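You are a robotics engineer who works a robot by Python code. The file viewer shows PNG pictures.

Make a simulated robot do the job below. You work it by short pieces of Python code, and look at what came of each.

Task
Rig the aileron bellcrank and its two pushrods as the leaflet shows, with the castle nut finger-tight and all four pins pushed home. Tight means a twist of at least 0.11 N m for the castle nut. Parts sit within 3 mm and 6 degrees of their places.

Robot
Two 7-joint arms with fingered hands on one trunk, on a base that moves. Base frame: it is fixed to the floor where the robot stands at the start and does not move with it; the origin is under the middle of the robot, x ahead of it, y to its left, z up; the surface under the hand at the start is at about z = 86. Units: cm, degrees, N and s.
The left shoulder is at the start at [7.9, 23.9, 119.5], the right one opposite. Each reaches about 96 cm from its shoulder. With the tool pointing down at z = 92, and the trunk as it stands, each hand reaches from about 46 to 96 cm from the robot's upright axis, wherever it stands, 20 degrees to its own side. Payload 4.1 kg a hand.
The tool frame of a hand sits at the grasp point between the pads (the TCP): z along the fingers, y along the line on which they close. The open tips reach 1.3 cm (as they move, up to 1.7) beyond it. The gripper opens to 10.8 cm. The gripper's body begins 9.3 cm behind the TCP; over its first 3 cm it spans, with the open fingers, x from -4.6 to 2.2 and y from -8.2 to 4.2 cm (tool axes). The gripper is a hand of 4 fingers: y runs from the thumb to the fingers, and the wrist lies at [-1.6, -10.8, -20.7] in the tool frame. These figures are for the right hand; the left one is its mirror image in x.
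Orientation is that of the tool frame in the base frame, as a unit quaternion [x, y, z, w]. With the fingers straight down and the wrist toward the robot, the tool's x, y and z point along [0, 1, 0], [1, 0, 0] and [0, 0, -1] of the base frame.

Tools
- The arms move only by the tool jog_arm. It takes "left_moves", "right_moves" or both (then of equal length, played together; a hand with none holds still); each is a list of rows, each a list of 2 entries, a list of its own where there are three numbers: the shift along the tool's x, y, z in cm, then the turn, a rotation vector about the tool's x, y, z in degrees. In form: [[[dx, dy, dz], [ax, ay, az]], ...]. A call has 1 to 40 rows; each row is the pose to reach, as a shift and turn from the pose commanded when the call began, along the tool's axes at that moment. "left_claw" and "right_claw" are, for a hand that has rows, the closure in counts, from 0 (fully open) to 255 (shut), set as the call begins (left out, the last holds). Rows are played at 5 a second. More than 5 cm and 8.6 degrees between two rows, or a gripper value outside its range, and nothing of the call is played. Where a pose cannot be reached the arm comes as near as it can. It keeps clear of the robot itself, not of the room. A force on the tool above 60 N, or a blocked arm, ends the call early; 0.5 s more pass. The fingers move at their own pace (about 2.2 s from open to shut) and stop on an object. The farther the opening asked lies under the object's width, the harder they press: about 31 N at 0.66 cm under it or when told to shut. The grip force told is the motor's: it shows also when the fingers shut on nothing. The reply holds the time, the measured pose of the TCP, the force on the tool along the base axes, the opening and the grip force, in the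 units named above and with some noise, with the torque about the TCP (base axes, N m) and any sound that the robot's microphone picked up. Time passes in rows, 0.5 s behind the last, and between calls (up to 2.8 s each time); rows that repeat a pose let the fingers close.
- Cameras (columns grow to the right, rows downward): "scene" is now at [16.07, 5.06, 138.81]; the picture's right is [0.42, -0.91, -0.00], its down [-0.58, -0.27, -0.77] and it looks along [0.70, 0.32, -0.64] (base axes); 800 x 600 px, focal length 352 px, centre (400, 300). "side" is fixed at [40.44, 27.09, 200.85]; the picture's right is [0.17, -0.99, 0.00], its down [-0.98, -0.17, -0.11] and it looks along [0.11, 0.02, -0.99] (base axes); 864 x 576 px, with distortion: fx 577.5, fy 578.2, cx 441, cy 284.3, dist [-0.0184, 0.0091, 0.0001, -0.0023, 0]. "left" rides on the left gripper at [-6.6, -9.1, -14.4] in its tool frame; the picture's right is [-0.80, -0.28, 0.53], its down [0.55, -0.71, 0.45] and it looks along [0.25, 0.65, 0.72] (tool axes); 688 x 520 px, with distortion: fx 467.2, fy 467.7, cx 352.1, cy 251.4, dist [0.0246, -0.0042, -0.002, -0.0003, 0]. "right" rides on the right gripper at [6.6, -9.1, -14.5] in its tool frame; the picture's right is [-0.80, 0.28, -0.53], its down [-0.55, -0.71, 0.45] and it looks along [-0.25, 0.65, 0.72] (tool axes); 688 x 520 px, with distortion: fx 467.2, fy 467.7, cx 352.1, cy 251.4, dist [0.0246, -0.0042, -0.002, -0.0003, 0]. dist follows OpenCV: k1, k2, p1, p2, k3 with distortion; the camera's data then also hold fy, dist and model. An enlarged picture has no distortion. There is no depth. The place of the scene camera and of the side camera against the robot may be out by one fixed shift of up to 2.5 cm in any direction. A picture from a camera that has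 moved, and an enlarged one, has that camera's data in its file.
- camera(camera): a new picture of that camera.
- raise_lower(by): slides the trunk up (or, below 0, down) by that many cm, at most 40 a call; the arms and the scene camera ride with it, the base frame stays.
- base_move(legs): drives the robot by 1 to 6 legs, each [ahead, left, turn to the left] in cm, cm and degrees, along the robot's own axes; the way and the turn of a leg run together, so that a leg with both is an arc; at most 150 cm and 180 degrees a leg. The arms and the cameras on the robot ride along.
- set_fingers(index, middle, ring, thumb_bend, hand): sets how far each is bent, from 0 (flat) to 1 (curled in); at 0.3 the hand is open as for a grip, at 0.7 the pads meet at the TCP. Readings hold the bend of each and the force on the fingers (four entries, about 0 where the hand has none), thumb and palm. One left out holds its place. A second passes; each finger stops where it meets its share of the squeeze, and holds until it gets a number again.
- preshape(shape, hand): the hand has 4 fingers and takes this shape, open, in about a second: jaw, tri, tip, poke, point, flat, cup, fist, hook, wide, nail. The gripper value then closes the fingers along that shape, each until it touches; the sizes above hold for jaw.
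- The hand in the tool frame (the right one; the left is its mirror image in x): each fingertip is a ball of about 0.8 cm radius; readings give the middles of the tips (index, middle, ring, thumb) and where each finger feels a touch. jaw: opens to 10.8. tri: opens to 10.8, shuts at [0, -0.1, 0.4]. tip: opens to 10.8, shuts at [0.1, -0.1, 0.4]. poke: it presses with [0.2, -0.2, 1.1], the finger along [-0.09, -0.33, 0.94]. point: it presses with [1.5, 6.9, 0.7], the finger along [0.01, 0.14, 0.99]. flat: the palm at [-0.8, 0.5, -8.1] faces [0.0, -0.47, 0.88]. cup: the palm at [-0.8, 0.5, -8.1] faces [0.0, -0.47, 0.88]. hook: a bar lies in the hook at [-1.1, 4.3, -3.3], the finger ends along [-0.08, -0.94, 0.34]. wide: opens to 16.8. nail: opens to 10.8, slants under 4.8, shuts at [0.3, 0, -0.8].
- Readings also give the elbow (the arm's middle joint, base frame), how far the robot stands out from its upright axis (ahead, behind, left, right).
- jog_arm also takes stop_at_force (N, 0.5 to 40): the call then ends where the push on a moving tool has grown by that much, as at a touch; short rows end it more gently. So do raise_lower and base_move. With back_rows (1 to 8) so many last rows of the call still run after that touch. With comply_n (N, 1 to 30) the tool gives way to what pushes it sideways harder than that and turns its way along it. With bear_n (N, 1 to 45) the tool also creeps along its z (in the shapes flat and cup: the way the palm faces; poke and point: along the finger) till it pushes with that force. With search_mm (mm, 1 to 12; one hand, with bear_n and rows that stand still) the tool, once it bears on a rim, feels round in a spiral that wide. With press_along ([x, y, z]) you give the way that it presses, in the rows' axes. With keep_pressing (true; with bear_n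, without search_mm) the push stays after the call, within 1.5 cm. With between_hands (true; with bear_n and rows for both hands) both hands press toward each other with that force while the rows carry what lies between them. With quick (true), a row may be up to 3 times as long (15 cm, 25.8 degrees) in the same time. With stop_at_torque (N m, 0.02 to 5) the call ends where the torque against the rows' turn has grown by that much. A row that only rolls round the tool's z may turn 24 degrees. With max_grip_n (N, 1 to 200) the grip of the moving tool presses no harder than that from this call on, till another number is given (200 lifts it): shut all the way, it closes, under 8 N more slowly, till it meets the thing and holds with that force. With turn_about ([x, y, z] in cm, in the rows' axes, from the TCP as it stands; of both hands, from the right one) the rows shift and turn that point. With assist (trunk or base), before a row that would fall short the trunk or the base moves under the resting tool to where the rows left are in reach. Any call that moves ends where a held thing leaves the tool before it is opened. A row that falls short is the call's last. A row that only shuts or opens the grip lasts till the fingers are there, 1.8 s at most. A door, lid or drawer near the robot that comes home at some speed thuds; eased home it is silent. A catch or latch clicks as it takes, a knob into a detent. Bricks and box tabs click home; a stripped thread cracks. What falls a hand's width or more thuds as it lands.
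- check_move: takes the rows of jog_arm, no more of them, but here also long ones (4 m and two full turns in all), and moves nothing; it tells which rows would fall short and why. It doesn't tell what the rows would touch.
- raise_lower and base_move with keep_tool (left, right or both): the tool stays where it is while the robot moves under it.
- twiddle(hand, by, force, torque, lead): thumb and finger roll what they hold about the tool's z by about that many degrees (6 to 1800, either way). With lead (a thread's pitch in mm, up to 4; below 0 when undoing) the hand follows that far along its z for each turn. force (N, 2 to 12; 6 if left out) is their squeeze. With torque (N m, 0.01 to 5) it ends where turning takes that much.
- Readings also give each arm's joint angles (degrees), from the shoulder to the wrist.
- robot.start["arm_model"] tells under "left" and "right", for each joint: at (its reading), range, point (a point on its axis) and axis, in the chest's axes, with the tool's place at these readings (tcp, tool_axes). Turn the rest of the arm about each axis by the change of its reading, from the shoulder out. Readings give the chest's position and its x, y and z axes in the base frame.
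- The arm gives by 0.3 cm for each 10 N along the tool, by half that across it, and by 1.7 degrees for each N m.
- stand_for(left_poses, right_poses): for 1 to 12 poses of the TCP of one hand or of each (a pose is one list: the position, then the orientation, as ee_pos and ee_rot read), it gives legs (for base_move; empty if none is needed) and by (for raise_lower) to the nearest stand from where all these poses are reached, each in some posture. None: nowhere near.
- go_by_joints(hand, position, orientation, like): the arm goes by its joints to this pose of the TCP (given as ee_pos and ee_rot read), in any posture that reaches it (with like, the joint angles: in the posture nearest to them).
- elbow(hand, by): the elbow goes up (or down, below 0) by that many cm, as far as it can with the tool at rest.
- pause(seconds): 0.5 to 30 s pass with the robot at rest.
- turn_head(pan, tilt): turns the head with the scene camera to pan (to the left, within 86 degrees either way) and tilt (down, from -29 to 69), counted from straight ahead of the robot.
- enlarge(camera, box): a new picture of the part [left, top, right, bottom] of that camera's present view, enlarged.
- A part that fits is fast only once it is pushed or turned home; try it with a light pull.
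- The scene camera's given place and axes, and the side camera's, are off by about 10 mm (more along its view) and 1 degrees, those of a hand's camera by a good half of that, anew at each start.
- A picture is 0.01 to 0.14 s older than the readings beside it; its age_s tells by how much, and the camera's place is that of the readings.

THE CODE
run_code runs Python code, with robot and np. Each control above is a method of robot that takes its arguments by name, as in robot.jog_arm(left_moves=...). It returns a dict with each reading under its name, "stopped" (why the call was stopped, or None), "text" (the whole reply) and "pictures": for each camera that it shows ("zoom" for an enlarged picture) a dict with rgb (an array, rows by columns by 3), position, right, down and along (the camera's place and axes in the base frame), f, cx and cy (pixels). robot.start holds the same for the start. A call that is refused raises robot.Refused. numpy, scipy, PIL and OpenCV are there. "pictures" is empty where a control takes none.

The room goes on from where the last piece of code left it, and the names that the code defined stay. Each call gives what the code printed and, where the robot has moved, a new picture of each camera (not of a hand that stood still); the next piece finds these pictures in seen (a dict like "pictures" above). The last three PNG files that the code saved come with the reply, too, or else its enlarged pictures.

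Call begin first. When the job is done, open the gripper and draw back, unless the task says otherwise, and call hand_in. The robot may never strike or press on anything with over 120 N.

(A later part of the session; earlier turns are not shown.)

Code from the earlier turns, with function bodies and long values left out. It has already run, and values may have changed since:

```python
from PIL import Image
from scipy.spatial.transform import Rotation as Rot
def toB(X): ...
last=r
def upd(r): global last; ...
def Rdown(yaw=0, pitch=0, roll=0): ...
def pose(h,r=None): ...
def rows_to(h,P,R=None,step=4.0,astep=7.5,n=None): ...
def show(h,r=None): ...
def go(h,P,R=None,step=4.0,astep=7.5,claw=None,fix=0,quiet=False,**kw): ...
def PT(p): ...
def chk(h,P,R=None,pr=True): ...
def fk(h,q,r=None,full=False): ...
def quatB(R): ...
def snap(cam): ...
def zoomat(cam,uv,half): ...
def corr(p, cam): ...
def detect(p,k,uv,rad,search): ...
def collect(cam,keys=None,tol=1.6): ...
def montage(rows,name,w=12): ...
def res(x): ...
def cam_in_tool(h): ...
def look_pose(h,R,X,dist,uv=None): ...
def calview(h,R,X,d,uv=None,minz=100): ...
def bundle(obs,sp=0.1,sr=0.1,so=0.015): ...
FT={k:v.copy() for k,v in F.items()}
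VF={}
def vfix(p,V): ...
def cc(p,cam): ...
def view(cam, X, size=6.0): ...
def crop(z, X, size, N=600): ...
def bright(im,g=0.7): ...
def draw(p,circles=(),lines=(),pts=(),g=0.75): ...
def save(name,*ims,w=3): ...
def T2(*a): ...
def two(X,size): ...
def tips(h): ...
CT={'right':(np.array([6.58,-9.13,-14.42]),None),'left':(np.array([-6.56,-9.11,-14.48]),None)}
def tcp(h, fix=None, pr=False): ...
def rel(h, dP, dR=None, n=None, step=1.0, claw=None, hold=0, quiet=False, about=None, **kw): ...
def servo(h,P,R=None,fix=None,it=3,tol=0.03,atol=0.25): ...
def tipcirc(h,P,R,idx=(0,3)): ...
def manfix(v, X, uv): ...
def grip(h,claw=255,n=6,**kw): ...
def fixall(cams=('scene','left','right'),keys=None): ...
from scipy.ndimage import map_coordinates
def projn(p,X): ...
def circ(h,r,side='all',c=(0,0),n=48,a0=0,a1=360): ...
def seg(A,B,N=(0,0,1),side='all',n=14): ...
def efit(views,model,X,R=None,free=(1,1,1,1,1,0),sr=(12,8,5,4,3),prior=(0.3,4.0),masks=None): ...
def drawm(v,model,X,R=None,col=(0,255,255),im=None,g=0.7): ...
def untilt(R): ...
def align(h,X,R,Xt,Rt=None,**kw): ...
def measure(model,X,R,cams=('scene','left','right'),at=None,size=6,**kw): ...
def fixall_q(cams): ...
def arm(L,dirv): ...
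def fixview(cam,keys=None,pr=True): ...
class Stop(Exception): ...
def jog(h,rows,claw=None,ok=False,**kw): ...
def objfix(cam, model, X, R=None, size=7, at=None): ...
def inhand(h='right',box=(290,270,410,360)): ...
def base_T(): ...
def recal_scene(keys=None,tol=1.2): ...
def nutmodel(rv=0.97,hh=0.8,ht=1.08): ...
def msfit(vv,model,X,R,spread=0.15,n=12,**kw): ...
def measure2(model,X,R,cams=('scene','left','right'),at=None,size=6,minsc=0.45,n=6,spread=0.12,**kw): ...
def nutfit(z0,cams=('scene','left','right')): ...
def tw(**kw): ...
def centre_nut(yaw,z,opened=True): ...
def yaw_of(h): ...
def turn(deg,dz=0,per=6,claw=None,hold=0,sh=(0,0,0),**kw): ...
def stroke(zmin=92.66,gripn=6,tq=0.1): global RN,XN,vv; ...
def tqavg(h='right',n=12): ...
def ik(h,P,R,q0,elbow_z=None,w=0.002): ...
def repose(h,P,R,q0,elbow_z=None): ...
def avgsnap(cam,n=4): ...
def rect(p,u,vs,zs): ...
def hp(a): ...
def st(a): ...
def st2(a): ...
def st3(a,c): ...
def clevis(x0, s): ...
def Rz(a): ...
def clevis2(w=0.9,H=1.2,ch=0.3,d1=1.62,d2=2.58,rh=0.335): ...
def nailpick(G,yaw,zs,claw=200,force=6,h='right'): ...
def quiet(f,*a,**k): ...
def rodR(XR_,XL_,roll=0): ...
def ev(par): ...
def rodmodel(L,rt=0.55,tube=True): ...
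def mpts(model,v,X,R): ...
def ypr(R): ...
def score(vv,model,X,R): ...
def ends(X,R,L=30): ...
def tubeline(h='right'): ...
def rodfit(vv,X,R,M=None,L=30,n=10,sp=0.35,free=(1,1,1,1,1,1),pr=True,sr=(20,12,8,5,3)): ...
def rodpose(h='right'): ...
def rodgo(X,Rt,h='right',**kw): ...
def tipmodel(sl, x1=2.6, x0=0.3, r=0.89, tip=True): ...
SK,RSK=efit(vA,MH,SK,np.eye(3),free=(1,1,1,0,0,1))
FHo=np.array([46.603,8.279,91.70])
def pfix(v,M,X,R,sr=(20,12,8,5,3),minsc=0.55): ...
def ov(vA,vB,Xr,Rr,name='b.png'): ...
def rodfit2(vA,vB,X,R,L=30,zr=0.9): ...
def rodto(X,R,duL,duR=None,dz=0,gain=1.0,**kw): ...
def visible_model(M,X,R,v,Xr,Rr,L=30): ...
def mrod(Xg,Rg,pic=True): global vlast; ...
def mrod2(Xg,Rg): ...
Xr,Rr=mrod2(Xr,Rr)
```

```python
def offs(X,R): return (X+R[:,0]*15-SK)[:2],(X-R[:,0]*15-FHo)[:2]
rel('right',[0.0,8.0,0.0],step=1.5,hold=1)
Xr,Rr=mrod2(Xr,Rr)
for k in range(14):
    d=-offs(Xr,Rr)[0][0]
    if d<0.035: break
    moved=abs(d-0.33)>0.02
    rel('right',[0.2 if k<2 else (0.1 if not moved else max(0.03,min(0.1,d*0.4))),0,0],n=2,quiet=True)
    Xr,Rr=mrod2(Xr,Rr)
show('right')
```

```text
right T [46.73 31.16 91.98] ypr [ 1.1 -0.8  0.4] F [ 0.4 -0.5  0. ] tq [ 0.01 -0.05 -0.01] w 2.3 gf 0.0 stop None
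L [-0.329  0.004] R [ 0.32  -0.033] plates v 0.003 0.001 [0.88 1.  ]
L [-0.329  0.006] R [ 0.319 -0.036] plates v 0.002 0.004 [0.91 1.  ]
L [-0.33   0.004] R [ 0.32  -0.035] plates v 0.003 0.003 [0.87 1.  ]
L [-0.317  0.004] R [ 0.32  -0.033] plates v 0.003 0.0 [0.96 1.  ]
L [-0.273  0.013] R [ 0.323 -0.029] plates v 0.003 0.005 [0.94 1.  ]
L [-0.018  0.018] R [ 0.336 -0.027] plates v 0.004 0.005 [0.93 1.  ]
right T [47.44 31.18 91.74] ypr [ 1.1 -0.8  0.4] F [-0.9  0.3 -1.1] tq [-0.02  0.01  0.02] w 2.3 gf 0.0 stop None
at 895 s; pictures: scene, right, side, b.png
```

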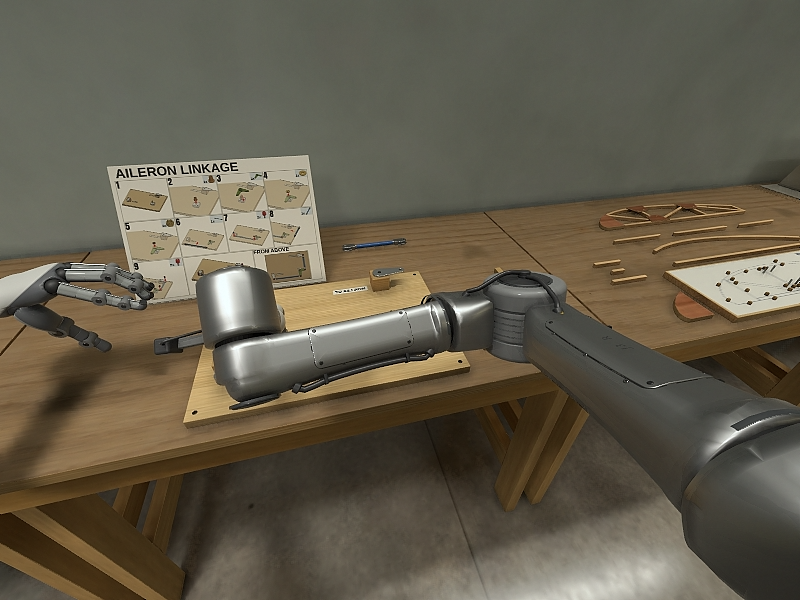

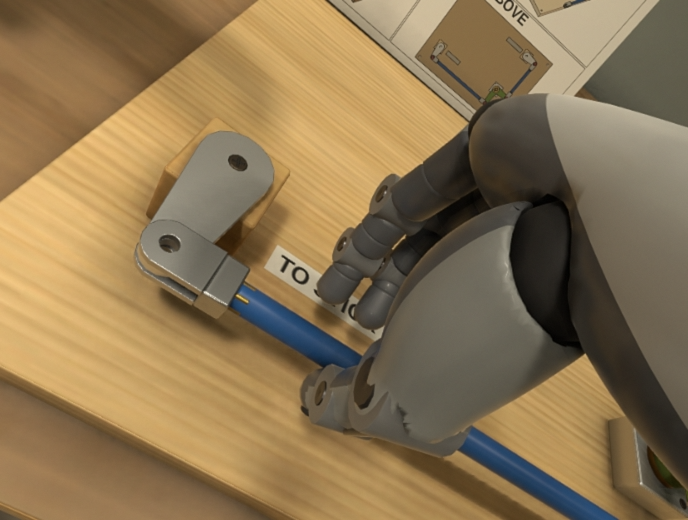

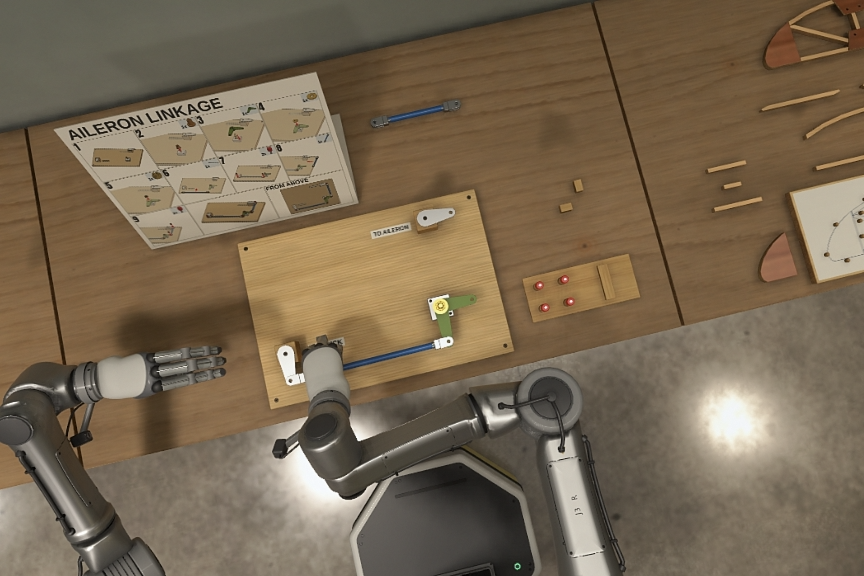

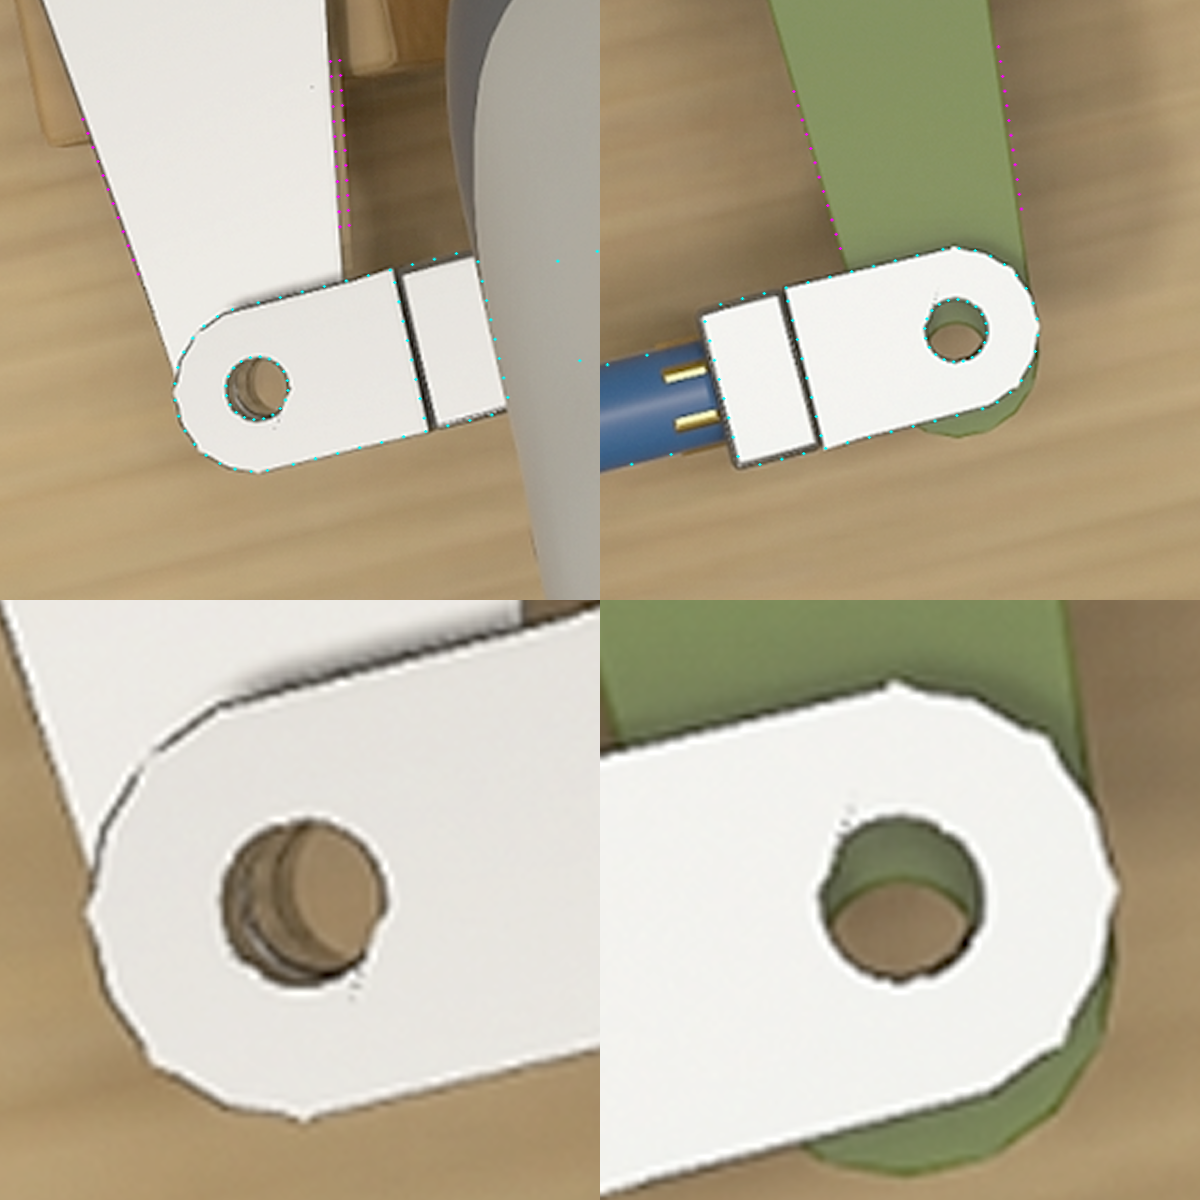

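```python
FHo[0]=46.665
rel('right',[-0.6,0,0],n=2)
rel('right',[0.1,-14.5,0.0],step=1.5,hold=1)
Xr,Rr=mrod2(Xr,Rr); d0=offs(Xr,Rr)[1][0]
for k in range(16):
    d=offs(Xr,Rr)[1][0]
    if d<0.04: break
    moved=abs(d-d0)>0.015
    rel('right',[-(0.2 if k<3 and not moved else (0.08 if not moved else max(0.02,min(0.05,d*0.3)))),0,0],n=2,quiet=True)
    Xr,Rr=mrod2(Xr,Rr)
show('right')
```

```text
right T [46.78 31.18 91.84] ypr [ 1.1 -0.9  0.5] F [0.2 0.1 0.3] tq [0.02 0.01 0.03] w 2.3 gf 0.1 stop None
right T [47.05 16.87 91.44] ypr [ 1.3 -0.9  0.5] F [ 0.1 -0.   0.4] tq [-0.01 -0.02 -0.03] w 2.3 gf 0.0 stop None
L [-0.002  0.013] R [ 0.279 -0.023] plates v 0.006 -0.002 [0.95 1.  ]
L [-0.001  0.013] R [ 0.279 -0.037] plates v 0.006 0.013 [0.96 1.  ]
L [-0.002  0.013] R [ 0.278 -0.038] plates v 0.006 0.013 [0.95 1.  ]
L [-0.002  0.014] R [ 0.279 -0.023] plates v 0.006 -0.002 [0.95 1.  ]
L [-0.002  0.013] R [ 0.278 -0.023] plates v 0.006 -0.003 [0.95 1.  ]
L [-0.002  0.013] R [ 0.279 -0.024] plates v 0.007 -0.001 [0.95 1.  ]
L [-0.002  0.013] R [ 0.279 -0.036] plates v 0.006 0.012 [0.95 1.  ]
L [-0.002  0.013] R [ 0.277 -0.037] plates v 0.006 0.011 [0.95 1.  ]
L [-0.     0.012] R [ 0.275 -0.024] plates v 0.006 -0.002 [0.96 1.  ]
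L [0.001 0.012] R [ 0.142 -0.028] plates v 0.006 0.001 [0.96 1.  ]
L [0.001 0.01 ] R [ 0.075 -0.017] plates v 0.006 -0.012 [0.96 1.  ]
L [0.001 0.007] R [ 0.004 -0.024] plates v 0.006 -0.009 [0.97 1.  ]
right T [45.81 16.64 91.84] ypr [ 1.1 -0.8  0.4] F [-0.1 -0.1 -0.4] tq [-0.01 -0.01  0.  ] w 2.31 gf 0.0 stop None
at 905 s; pictures: scene, right, side, b.png
```

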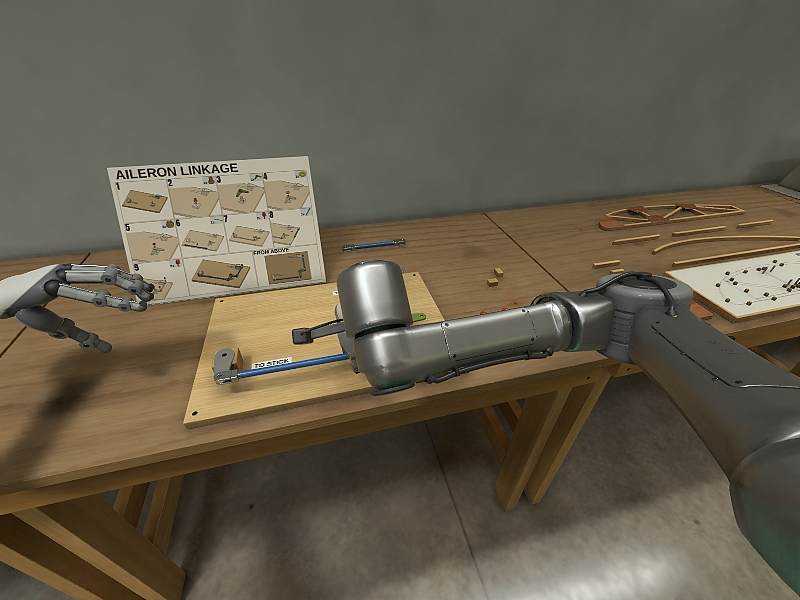

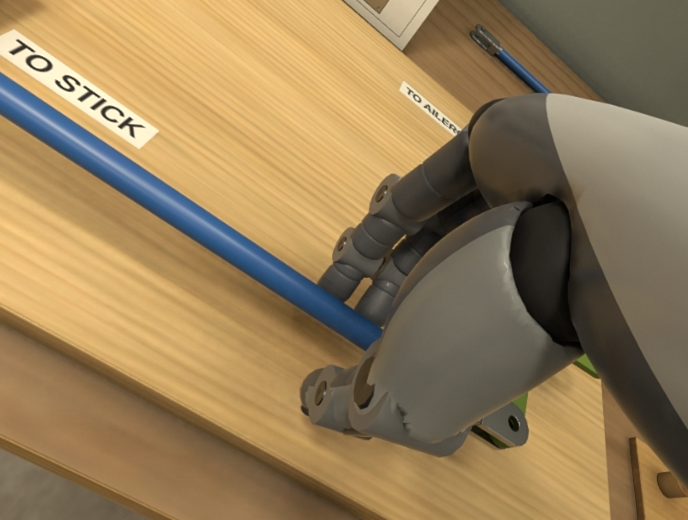

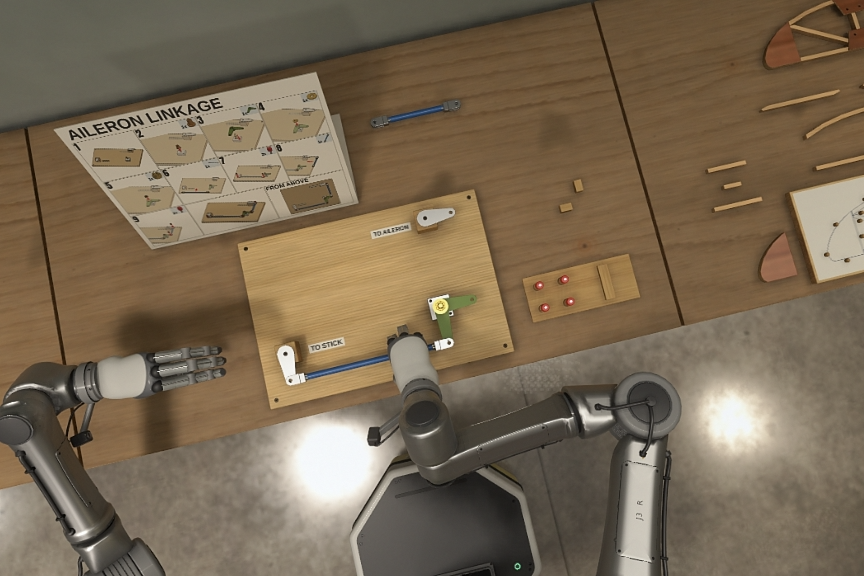

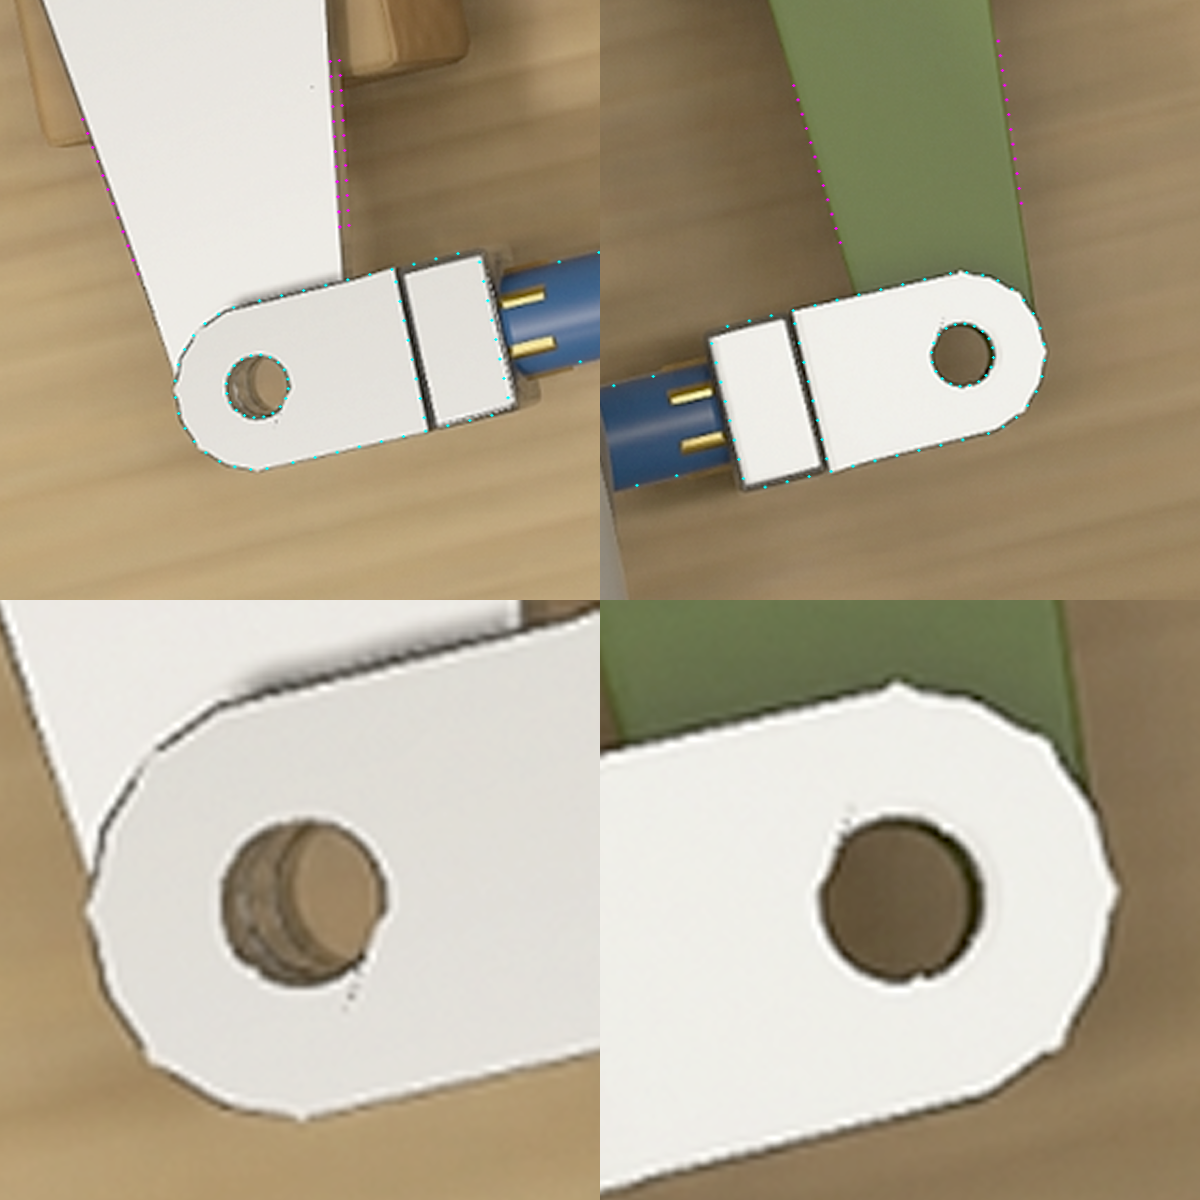

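```python
rel('right',[0.8,0,0],n=2)
rel('right',[0,0,7],step=1.2)
Rg=Rdown(20)
go('right',look_pose('right',Rg,[50,-13,89],22,uv=(200,260)),Rg,step=3,astep=5)
upd(robot.preshape(shape='tip',hand='right')); grip('right',175,4)
Xr,Rr=mrod2(Xr,Rr)
vv=[view(c,[48.93,-11.28,89],6) for c in ['scene','right','left']]
s=robot.enlarge(camera='scene',box=[170,200,330,310])['pictures']['zoom']
Image.fromarray(bright(s['rgb'],.8)).save('c.png')
save('a.png',*vv)
```

```text
right T [46.58 16.7  91.7 ] ypr [ 1.1 -0.8  0.4] F [-0.6  0.1  0.7] tq [0.01 0.01 0.01] w 2.31 gf 0.0 stop None
right T [46.72 16.85 99.01] ypr [ 1.1 -0.9  0.5] F [-0.7 -0.6  0.2] tq [-0.03 -0.04  0.02] w 2.31 gf 0.1 stop None
right T [ 49.9  -20.17  93.21] ypr [19.8  0.2  0.3] F [-0.2 -0.6  0.4] tq [0.02 0.01 0.02] w 2.31 gf 0.0 stop None
right T [ 49.96 -20.15  93.21] ypr [19.8  0.2  0.3] F [-0.1  0.   0.2] tq [ 0.01 -0.    0.  ] w 3.62 gf 0.1 stop None
   tips [[0.12, 2.4, 0.42], [-0.14, -2.59, 0.3]] [0.0, 0.0, 0.0, 0.0, 0.1, 0.0]
L [-0.001  0.008] R [ 0.002 -0.068] plates v 0.007 0.036 [0.96 1.  ]
at 915 s; pictures: scene, right, side, b.png, c.png, a.png
```

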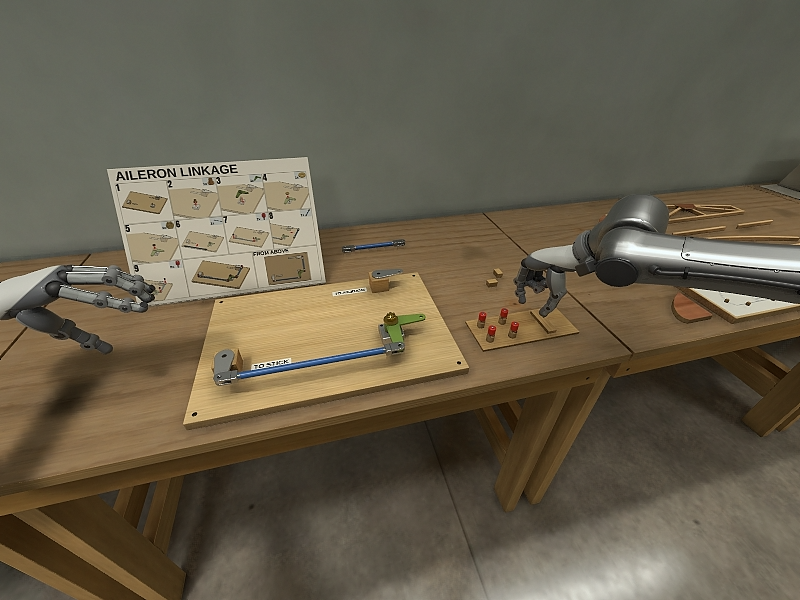

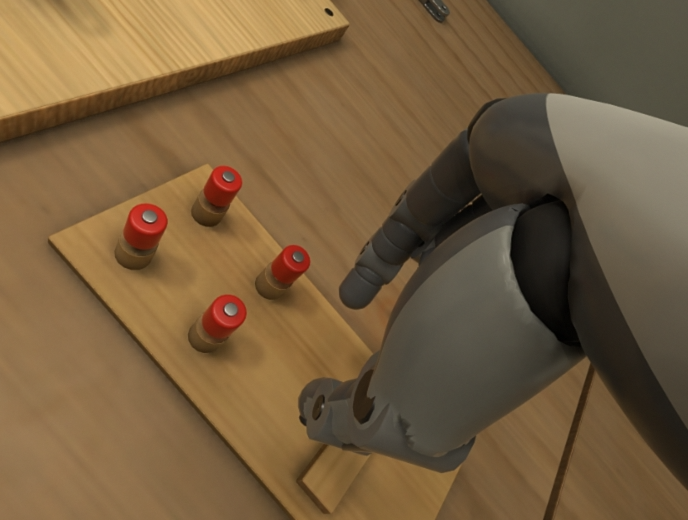

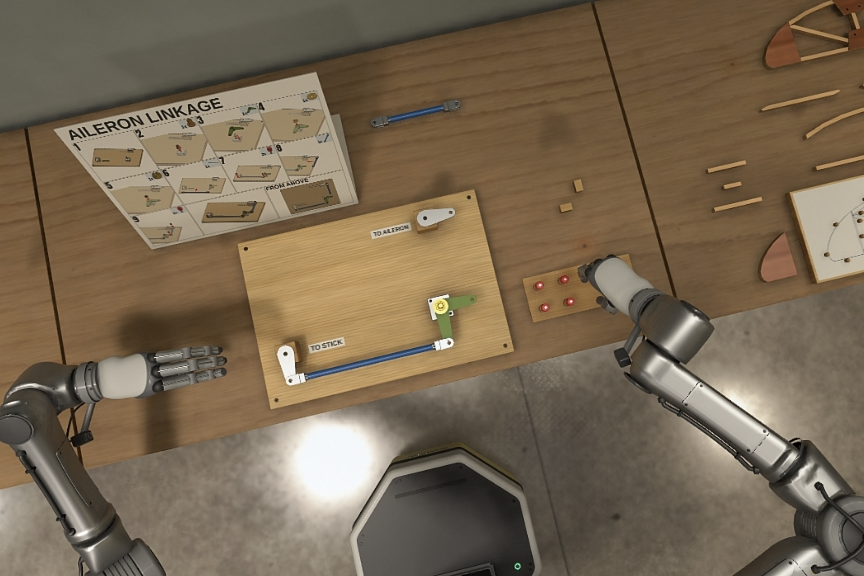

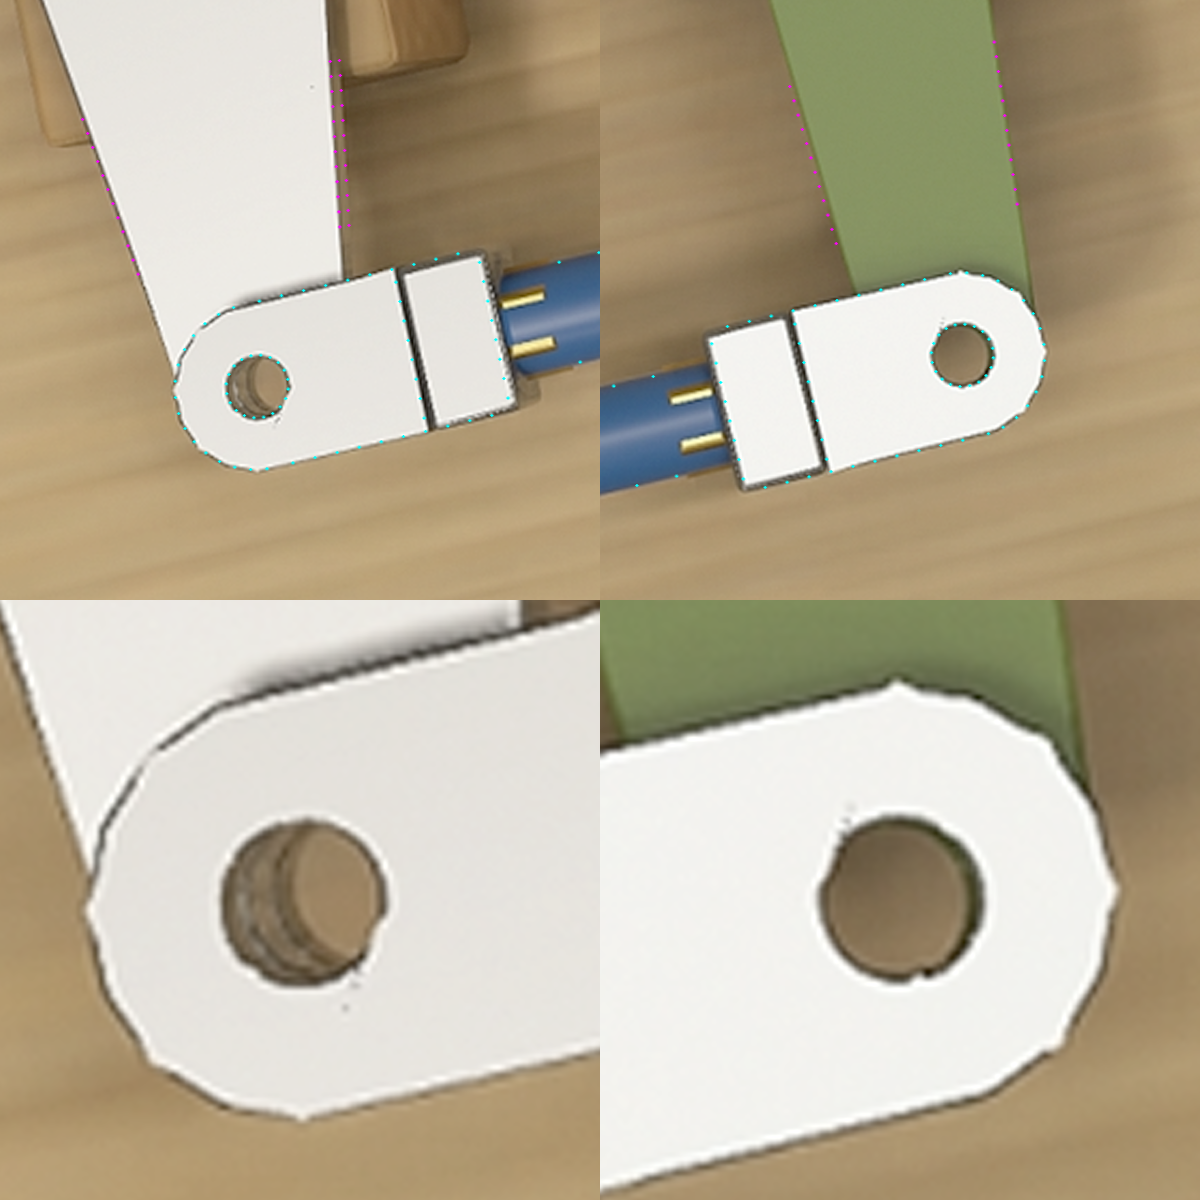

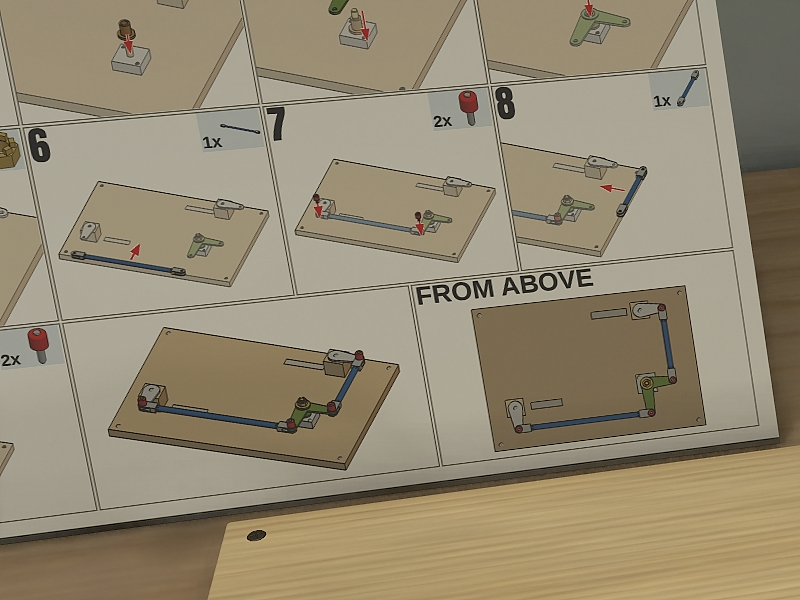

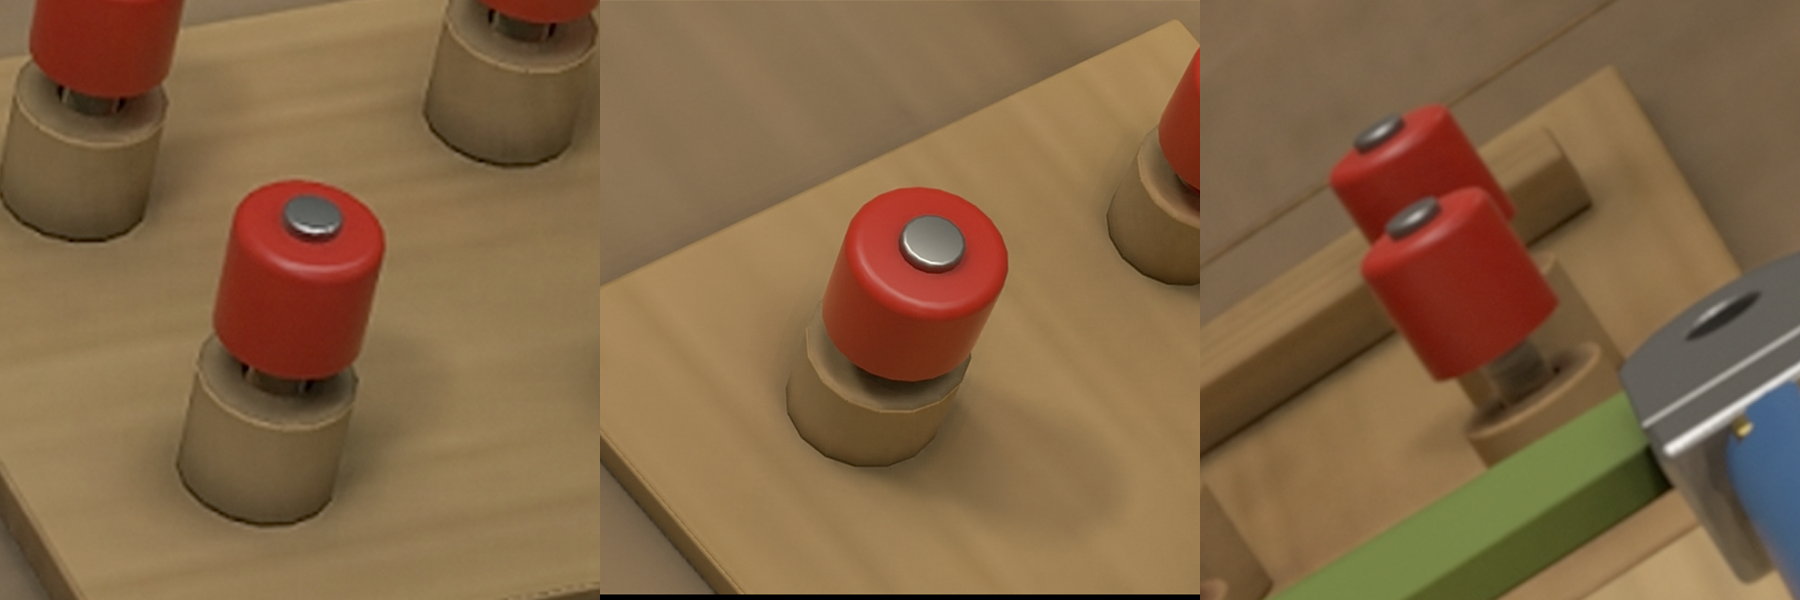

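```python
def pinmodel(rh=0.75,zb=-1.55,zt=-0.2,rc=0.28,rs=0.28,zs=-3.3,shaft=True,head=True):
    M=[]
    if head:
        M=[circ(-0.02,rc,n=16),circ(zt+0.06,rh-0.03,'back',n=28),circ(zb,rh-0.02,'front',n=28)]
        z=np.linspace(zt-0.1,zb+0.1,10); M.append(dict(P=np.c_[0*z,0*z,z],side='sil',r=rh,ax=[0,0,1.]))
    if shaft:
        z=np.linspace(zb-0.75,zs+0.2,10); M.append(dict(P=np.c_[0*z,0*z,z],side='sil',r=rs,ax=[0,0,1.]))
    return M
def gscore(M,vs,X,R):
    s=[]
    for v in vs:
        X1,R1=quiet(efit,[v],M,X,R,free=(1,1,0,0,0,0),sr=(20,12,8,5,3))
        score([v],M,X1,R1); gx,gy=v['_g']; P,T=mpts(M,v,X1,R1); u=projn(v,X1+P@R1.T); t=projn(v,X1+(P+.01*T)@R1.T)-u; t/=np.linalg.norm(t,axis=1)[:,None]
        g=np.sqrt(sum((-map_coordinates(gx[...,c],[u[:,1]-.5,u[:,0]-.5],order=1)*t[:,1]+map_coordinates(gy[...,c],[u[:,1]-.5,u[:,0]-.5],order=1)*t[:,0])**2 for c in range(3)))
        s.append(np.mean(np.sqrt(g)))
    return np.mean(s)
pp=dict(rh=0.75,zb=-1.55,zt=-0.2,rc=0.28)
for it in range(2):
    for k,ds in dict(rh=.015,zb=.04,zt=.03,rc=.012).items():
        vals=[pp[k]+ds*i for i in range(-3,4)]; sc=[gscore(pinmodel(**{**pp,k:x},shaft=False),vv[:2],FT['p3'],np.eye(3)) for x in vals]; pp[k]=vals[int(np.argmax(sc))]
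    print({k:round(x,3) for k,x in pp.items()},max(sc))
MPH=pinmodel(**pp,shaft=False)
ims=[]
for v in vv:
    X1,_=efit([v],MPH,FT['p3'],np.eye(3),free=(1,1,0,0,0,0),sr=(20,12,8,5,3)); ims.append(drawm(v,MPH,X1))
save('a.png',*ims)
```

```text
{'rh': 0.735, 'zb': -1.55, 'zt': -0.23, 'rc': 0.268} 0.46800105934498254
{'rh': 0.735, 'zb': -1.55, 'zt': -0.23, 'rc': 0.268} 0.46800105934498254
fit [ 48.954 -11.227  90.129] rot [0. 0. 0.] inl 67 / 69
fit [ 49.03  -11.303  90.129] rot [0. 0. 0.] inl 64 / 68
fit [ 49.193 -11.781  90.129] rot [0. 0. 0.] inl 53 / 68
at 915 s; pictures: a.png
```

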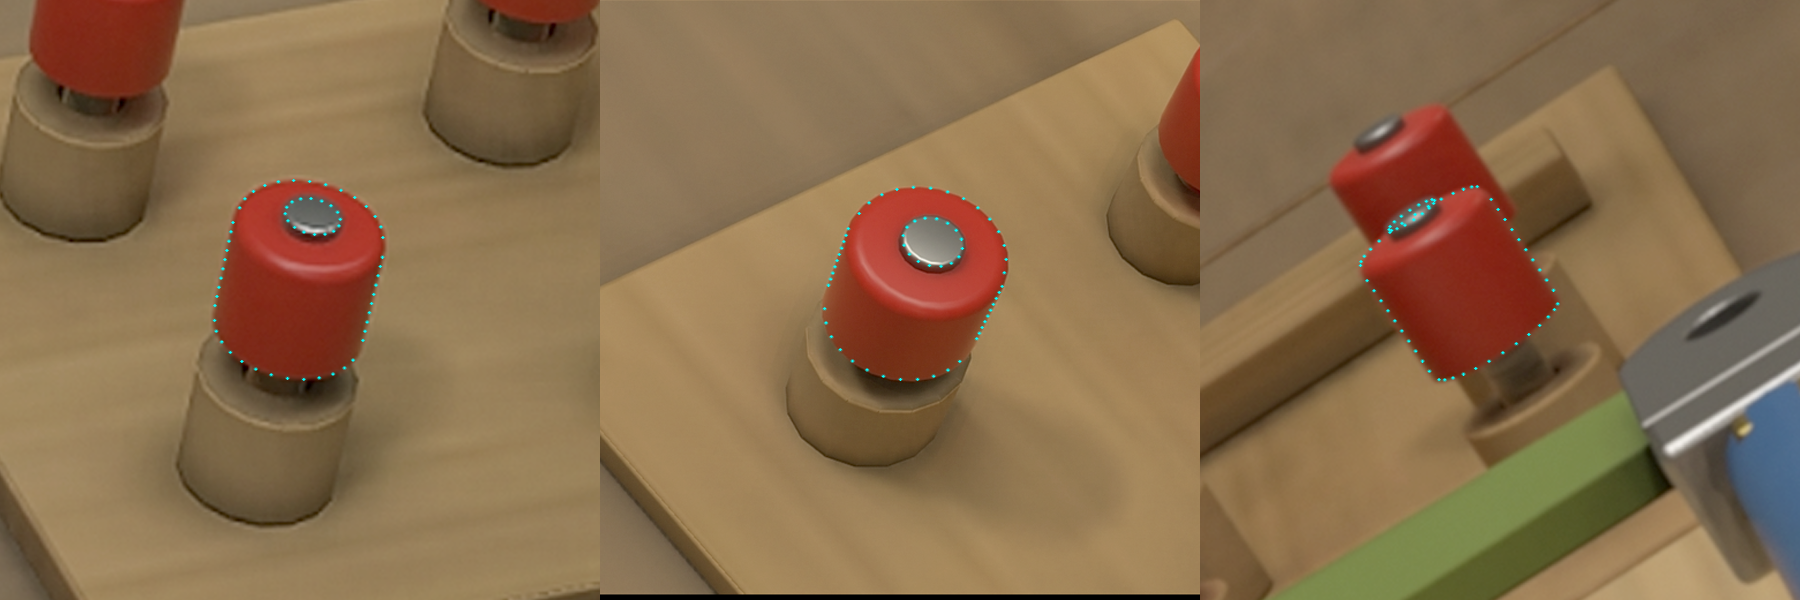

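```python
TIPC=np.array([0.03,0.05,0.36])
def pinloc(Xp,h='right',pic=None):
    # the pin in the tool frame, from the hand camera alone (height from the arm)
    VF.pop(h,None); v=view(h,Xp-[0,0,0.7],6)
    X1,_=quiet(msfit,[v],MPH,Xp,np.eye(3),spread=0.0,n=1,free=(1,1,0,0,0,0),sr=(40,25,15,8,5,3),prior=(1,4))
    p=snap(h); R=Rot.from_matrix(np.array([p['right'],p['down'],p['along']]).T@CT[h][1].T).as_matrix(); P=p['position']-R@CT[h][0]
    return X1,P,R,v
def hoverpin(key,yaw,claw=178):
    Xp=np.array(FT[key]); Rg=Rdown(yaw); G=Xp-[0,0,0.72]
    go('right',G+[0,0,4.0]-Rg@TIPC,Rg,step=2.5,astep=5,claw=claw)
    go('right',G+[0,0,2.0]-Rg@TIPC,Rg,step=1,astep=5)
    return Xp,G
Xp,G=hoverpin('p3',30)
X1,P,R,v=pinloc(Xp); print(R.T@(X1-[0,0,0.72]-P)-TIPC, P-pose('right')[0])
d=(X1-[0,0,0.72])-(P+R@TIPC); d[2]=G[2]-(pose('right')[0]+R@TIPC)[2]; print(d)
rel('right',d,step=0.5,hold=1)
X2,P,R,v2=pinloc(Xp); print(R.T@(X2-[0,0,0.72]-P)-TIPC, P-pose('right')[0])
vs=[view(c,G,6) for c in ['scene','side']]
save('a.png',drawm(v,MPH,X1),drawm(v2,MPH,X2),*[draw(x,pts=[P+R@t for t in tips('right')[[0,3]]]) for x in vs],w=2)
```

```text
right T [ 48.94 -11.23  93.76] ypr [30.3  0.3 -0.1] F [ 0.1 -0.5  0.5] tq [-0.03 -0.01 -0.03] w 3.42 gf 0.0 stop None
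right T [ 48.88 -11.33  91.7 ] ypr [29.9 -0.5 -0.1] F [ 0.6 -0.1 -0.5] tq [-0.   -0.01  0.02] w 3.42 gf 0.0 stop None
[0.017 0.023 1.919] [ 0.059  0.112 -0.013]
[ 0.027  0.029 -1.931]
right T [ 49.3  -11.35  89.85] ypr [29.9 -0.5 -0.1] F [-0.1  0.4  0.4] tq [-0.02 -0.   -0.01] w 3.42 gf 0.1 stop None
[ 0.186 -0.196 -0.056] [-0.049 -0.087 -0.135]
at 918 s; pictures: scene, right, side, a.png
```

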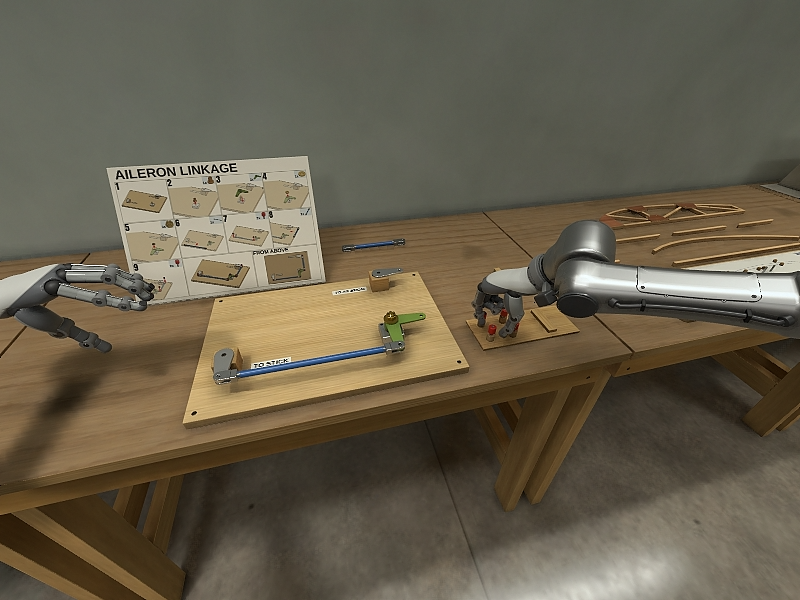

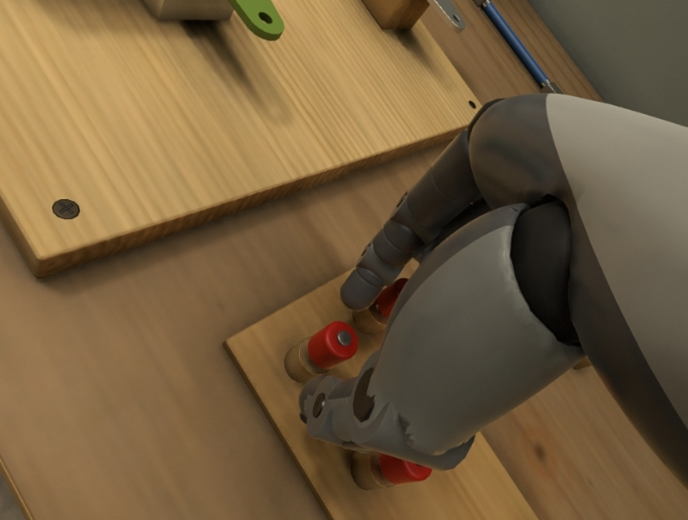

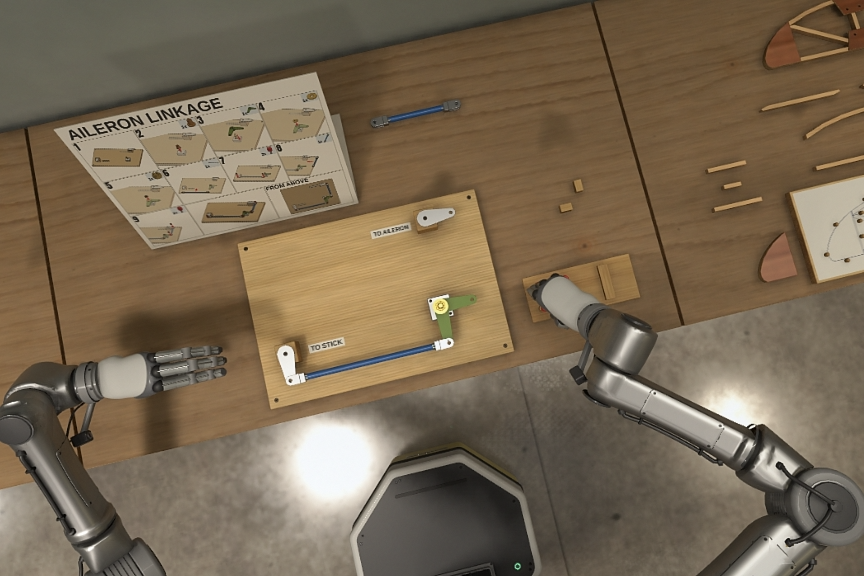

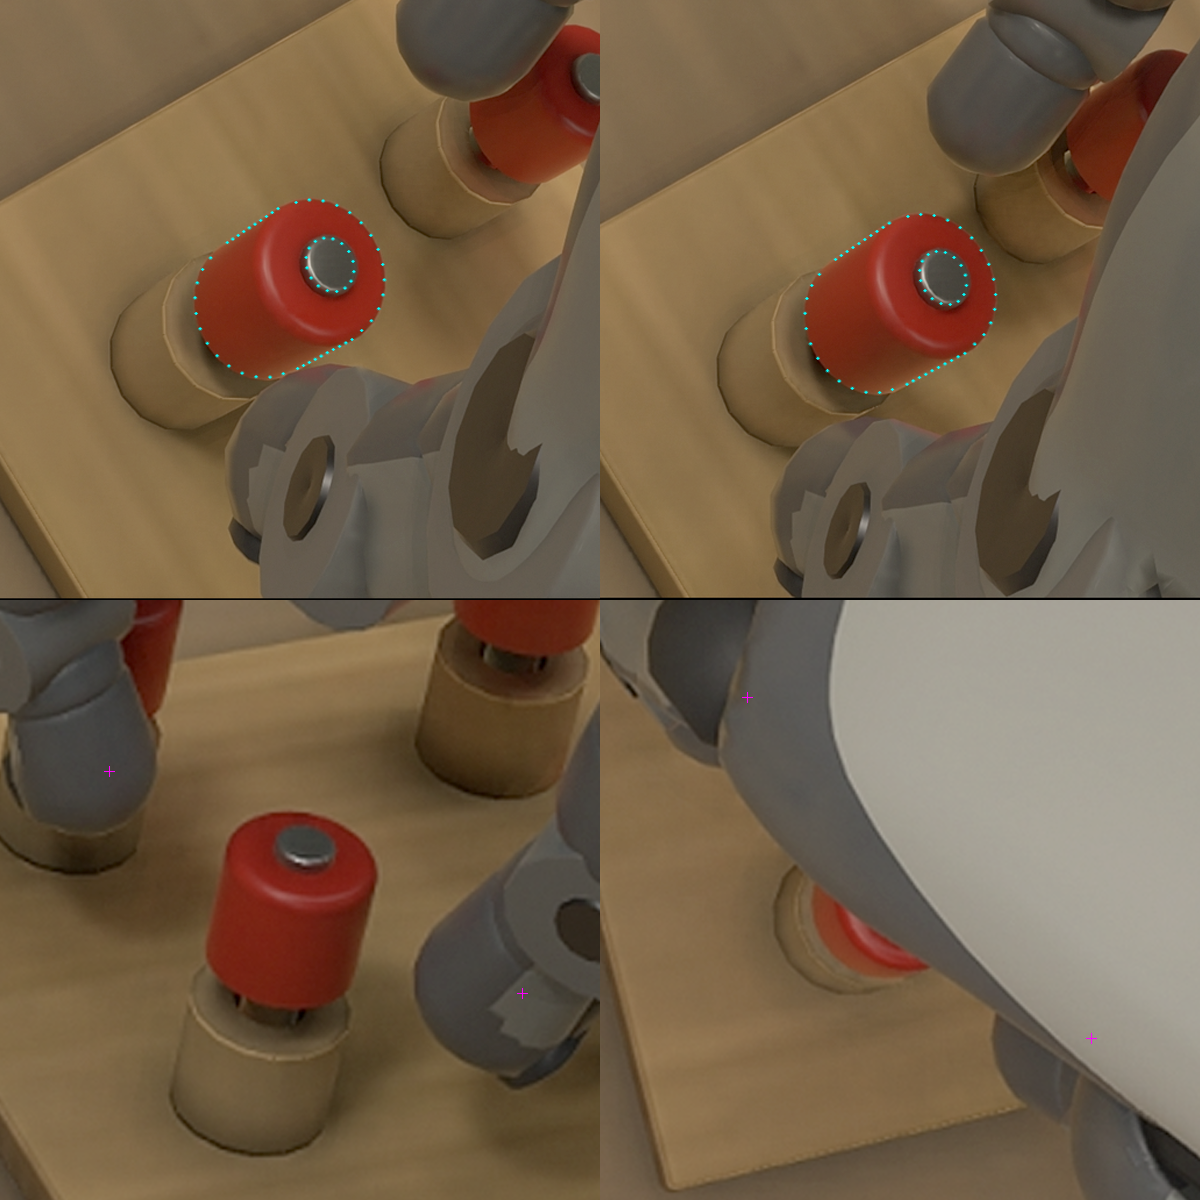

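```python
Bi=T2(vs[0],(88,163),v2,(399,103)); Bt=T2(vs[0],(497,395),v2,(256,510))
Xq,_=efit([vs[0],v2],MPH,X2,np.eye(3),free=(1,1,1,0,0,0),sr=(20,12,8,5,3))
print('index',R.T@(Bi-Xq),'thumb',R.T@(Bt-Xq),'mid',R.T@((Bi+Bt)/2-Xq))
```

```text
[ 51.458 -10.142  89.386] [0.051 0.051]
[ 47.343 -12.657  89.248] [0.004 0.004]
fit [ 49.109 -11.327  89.978] rot [0. 0. 0.] inl 99 / 125
index [-0.14   2.621  0.618] thumb [-0.272 -2.201  0.709] mid [-0.206  0.21   0.663]
at 918 s; pictures: none, as the robot has not moved
```

```python
def centrepin(Xp,tol=0.06,n=6):
    for k in range(n):
        X2,P,R,v2=pinloc(Xp); e=R.T@(X2-[0,0,0.72]-P)-TIPC
        # the height is taken as the mean of both readings
        dz=(P[2]-pose('right')[0][2])/2; e=e+dz*np.array([0.45,-0.62,-1]); print('  e',e.round(3))
        if abs(e[0])<tol and abs(e[1])<0.12 and abs(e[2])<0.15: break
        rel('right',R@(e*[0.55,0.55,0.5]),n=2,quiet=True)
    return v2
v2=centrepin(Xp)
grip('right',255,8,max_grip_n=8)
v3=[view(c,G,6) for c in ['scene','right']]
rel('right',[0,0,2.6],step=0.3,hold=1); print(last['right_finger forces'])
v4=[view(c,G+[0,0,1.6],6) for c in ['scene','right','left']]
save('a.png',v2,*v3,*v4)
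```

```text
e [ 0.156 -0.154  0.012]
  e [ 0.025 -0.005 -0.092]
right T [ 49.03 -11.34  89.66] ypr [29.9 -0.5 -0.1] F [0.  0.  0.1] tq [-0.01  0.02 -0.01] w 1.01 gf 7.6 stop None
   tips [[0.06, 1.08, 0.42], [0.0, -1.47, 0.33]] [7.6, 0.1, 0.0, 0.0, 7.8, 0.0]
right T [ 48.98 -11.21  92.45] ypr [29.9 -0.5 -0.1] F [-0.2 -0.4  0.3] tq [ 0.03  0.02 -0.01] w 1.05 gf 8.1 stop None
[7.2, 0.1, 0.0, 0.1, 7.2, 0.1]
at 925 s; pictures: scene, right, side, a.png
```

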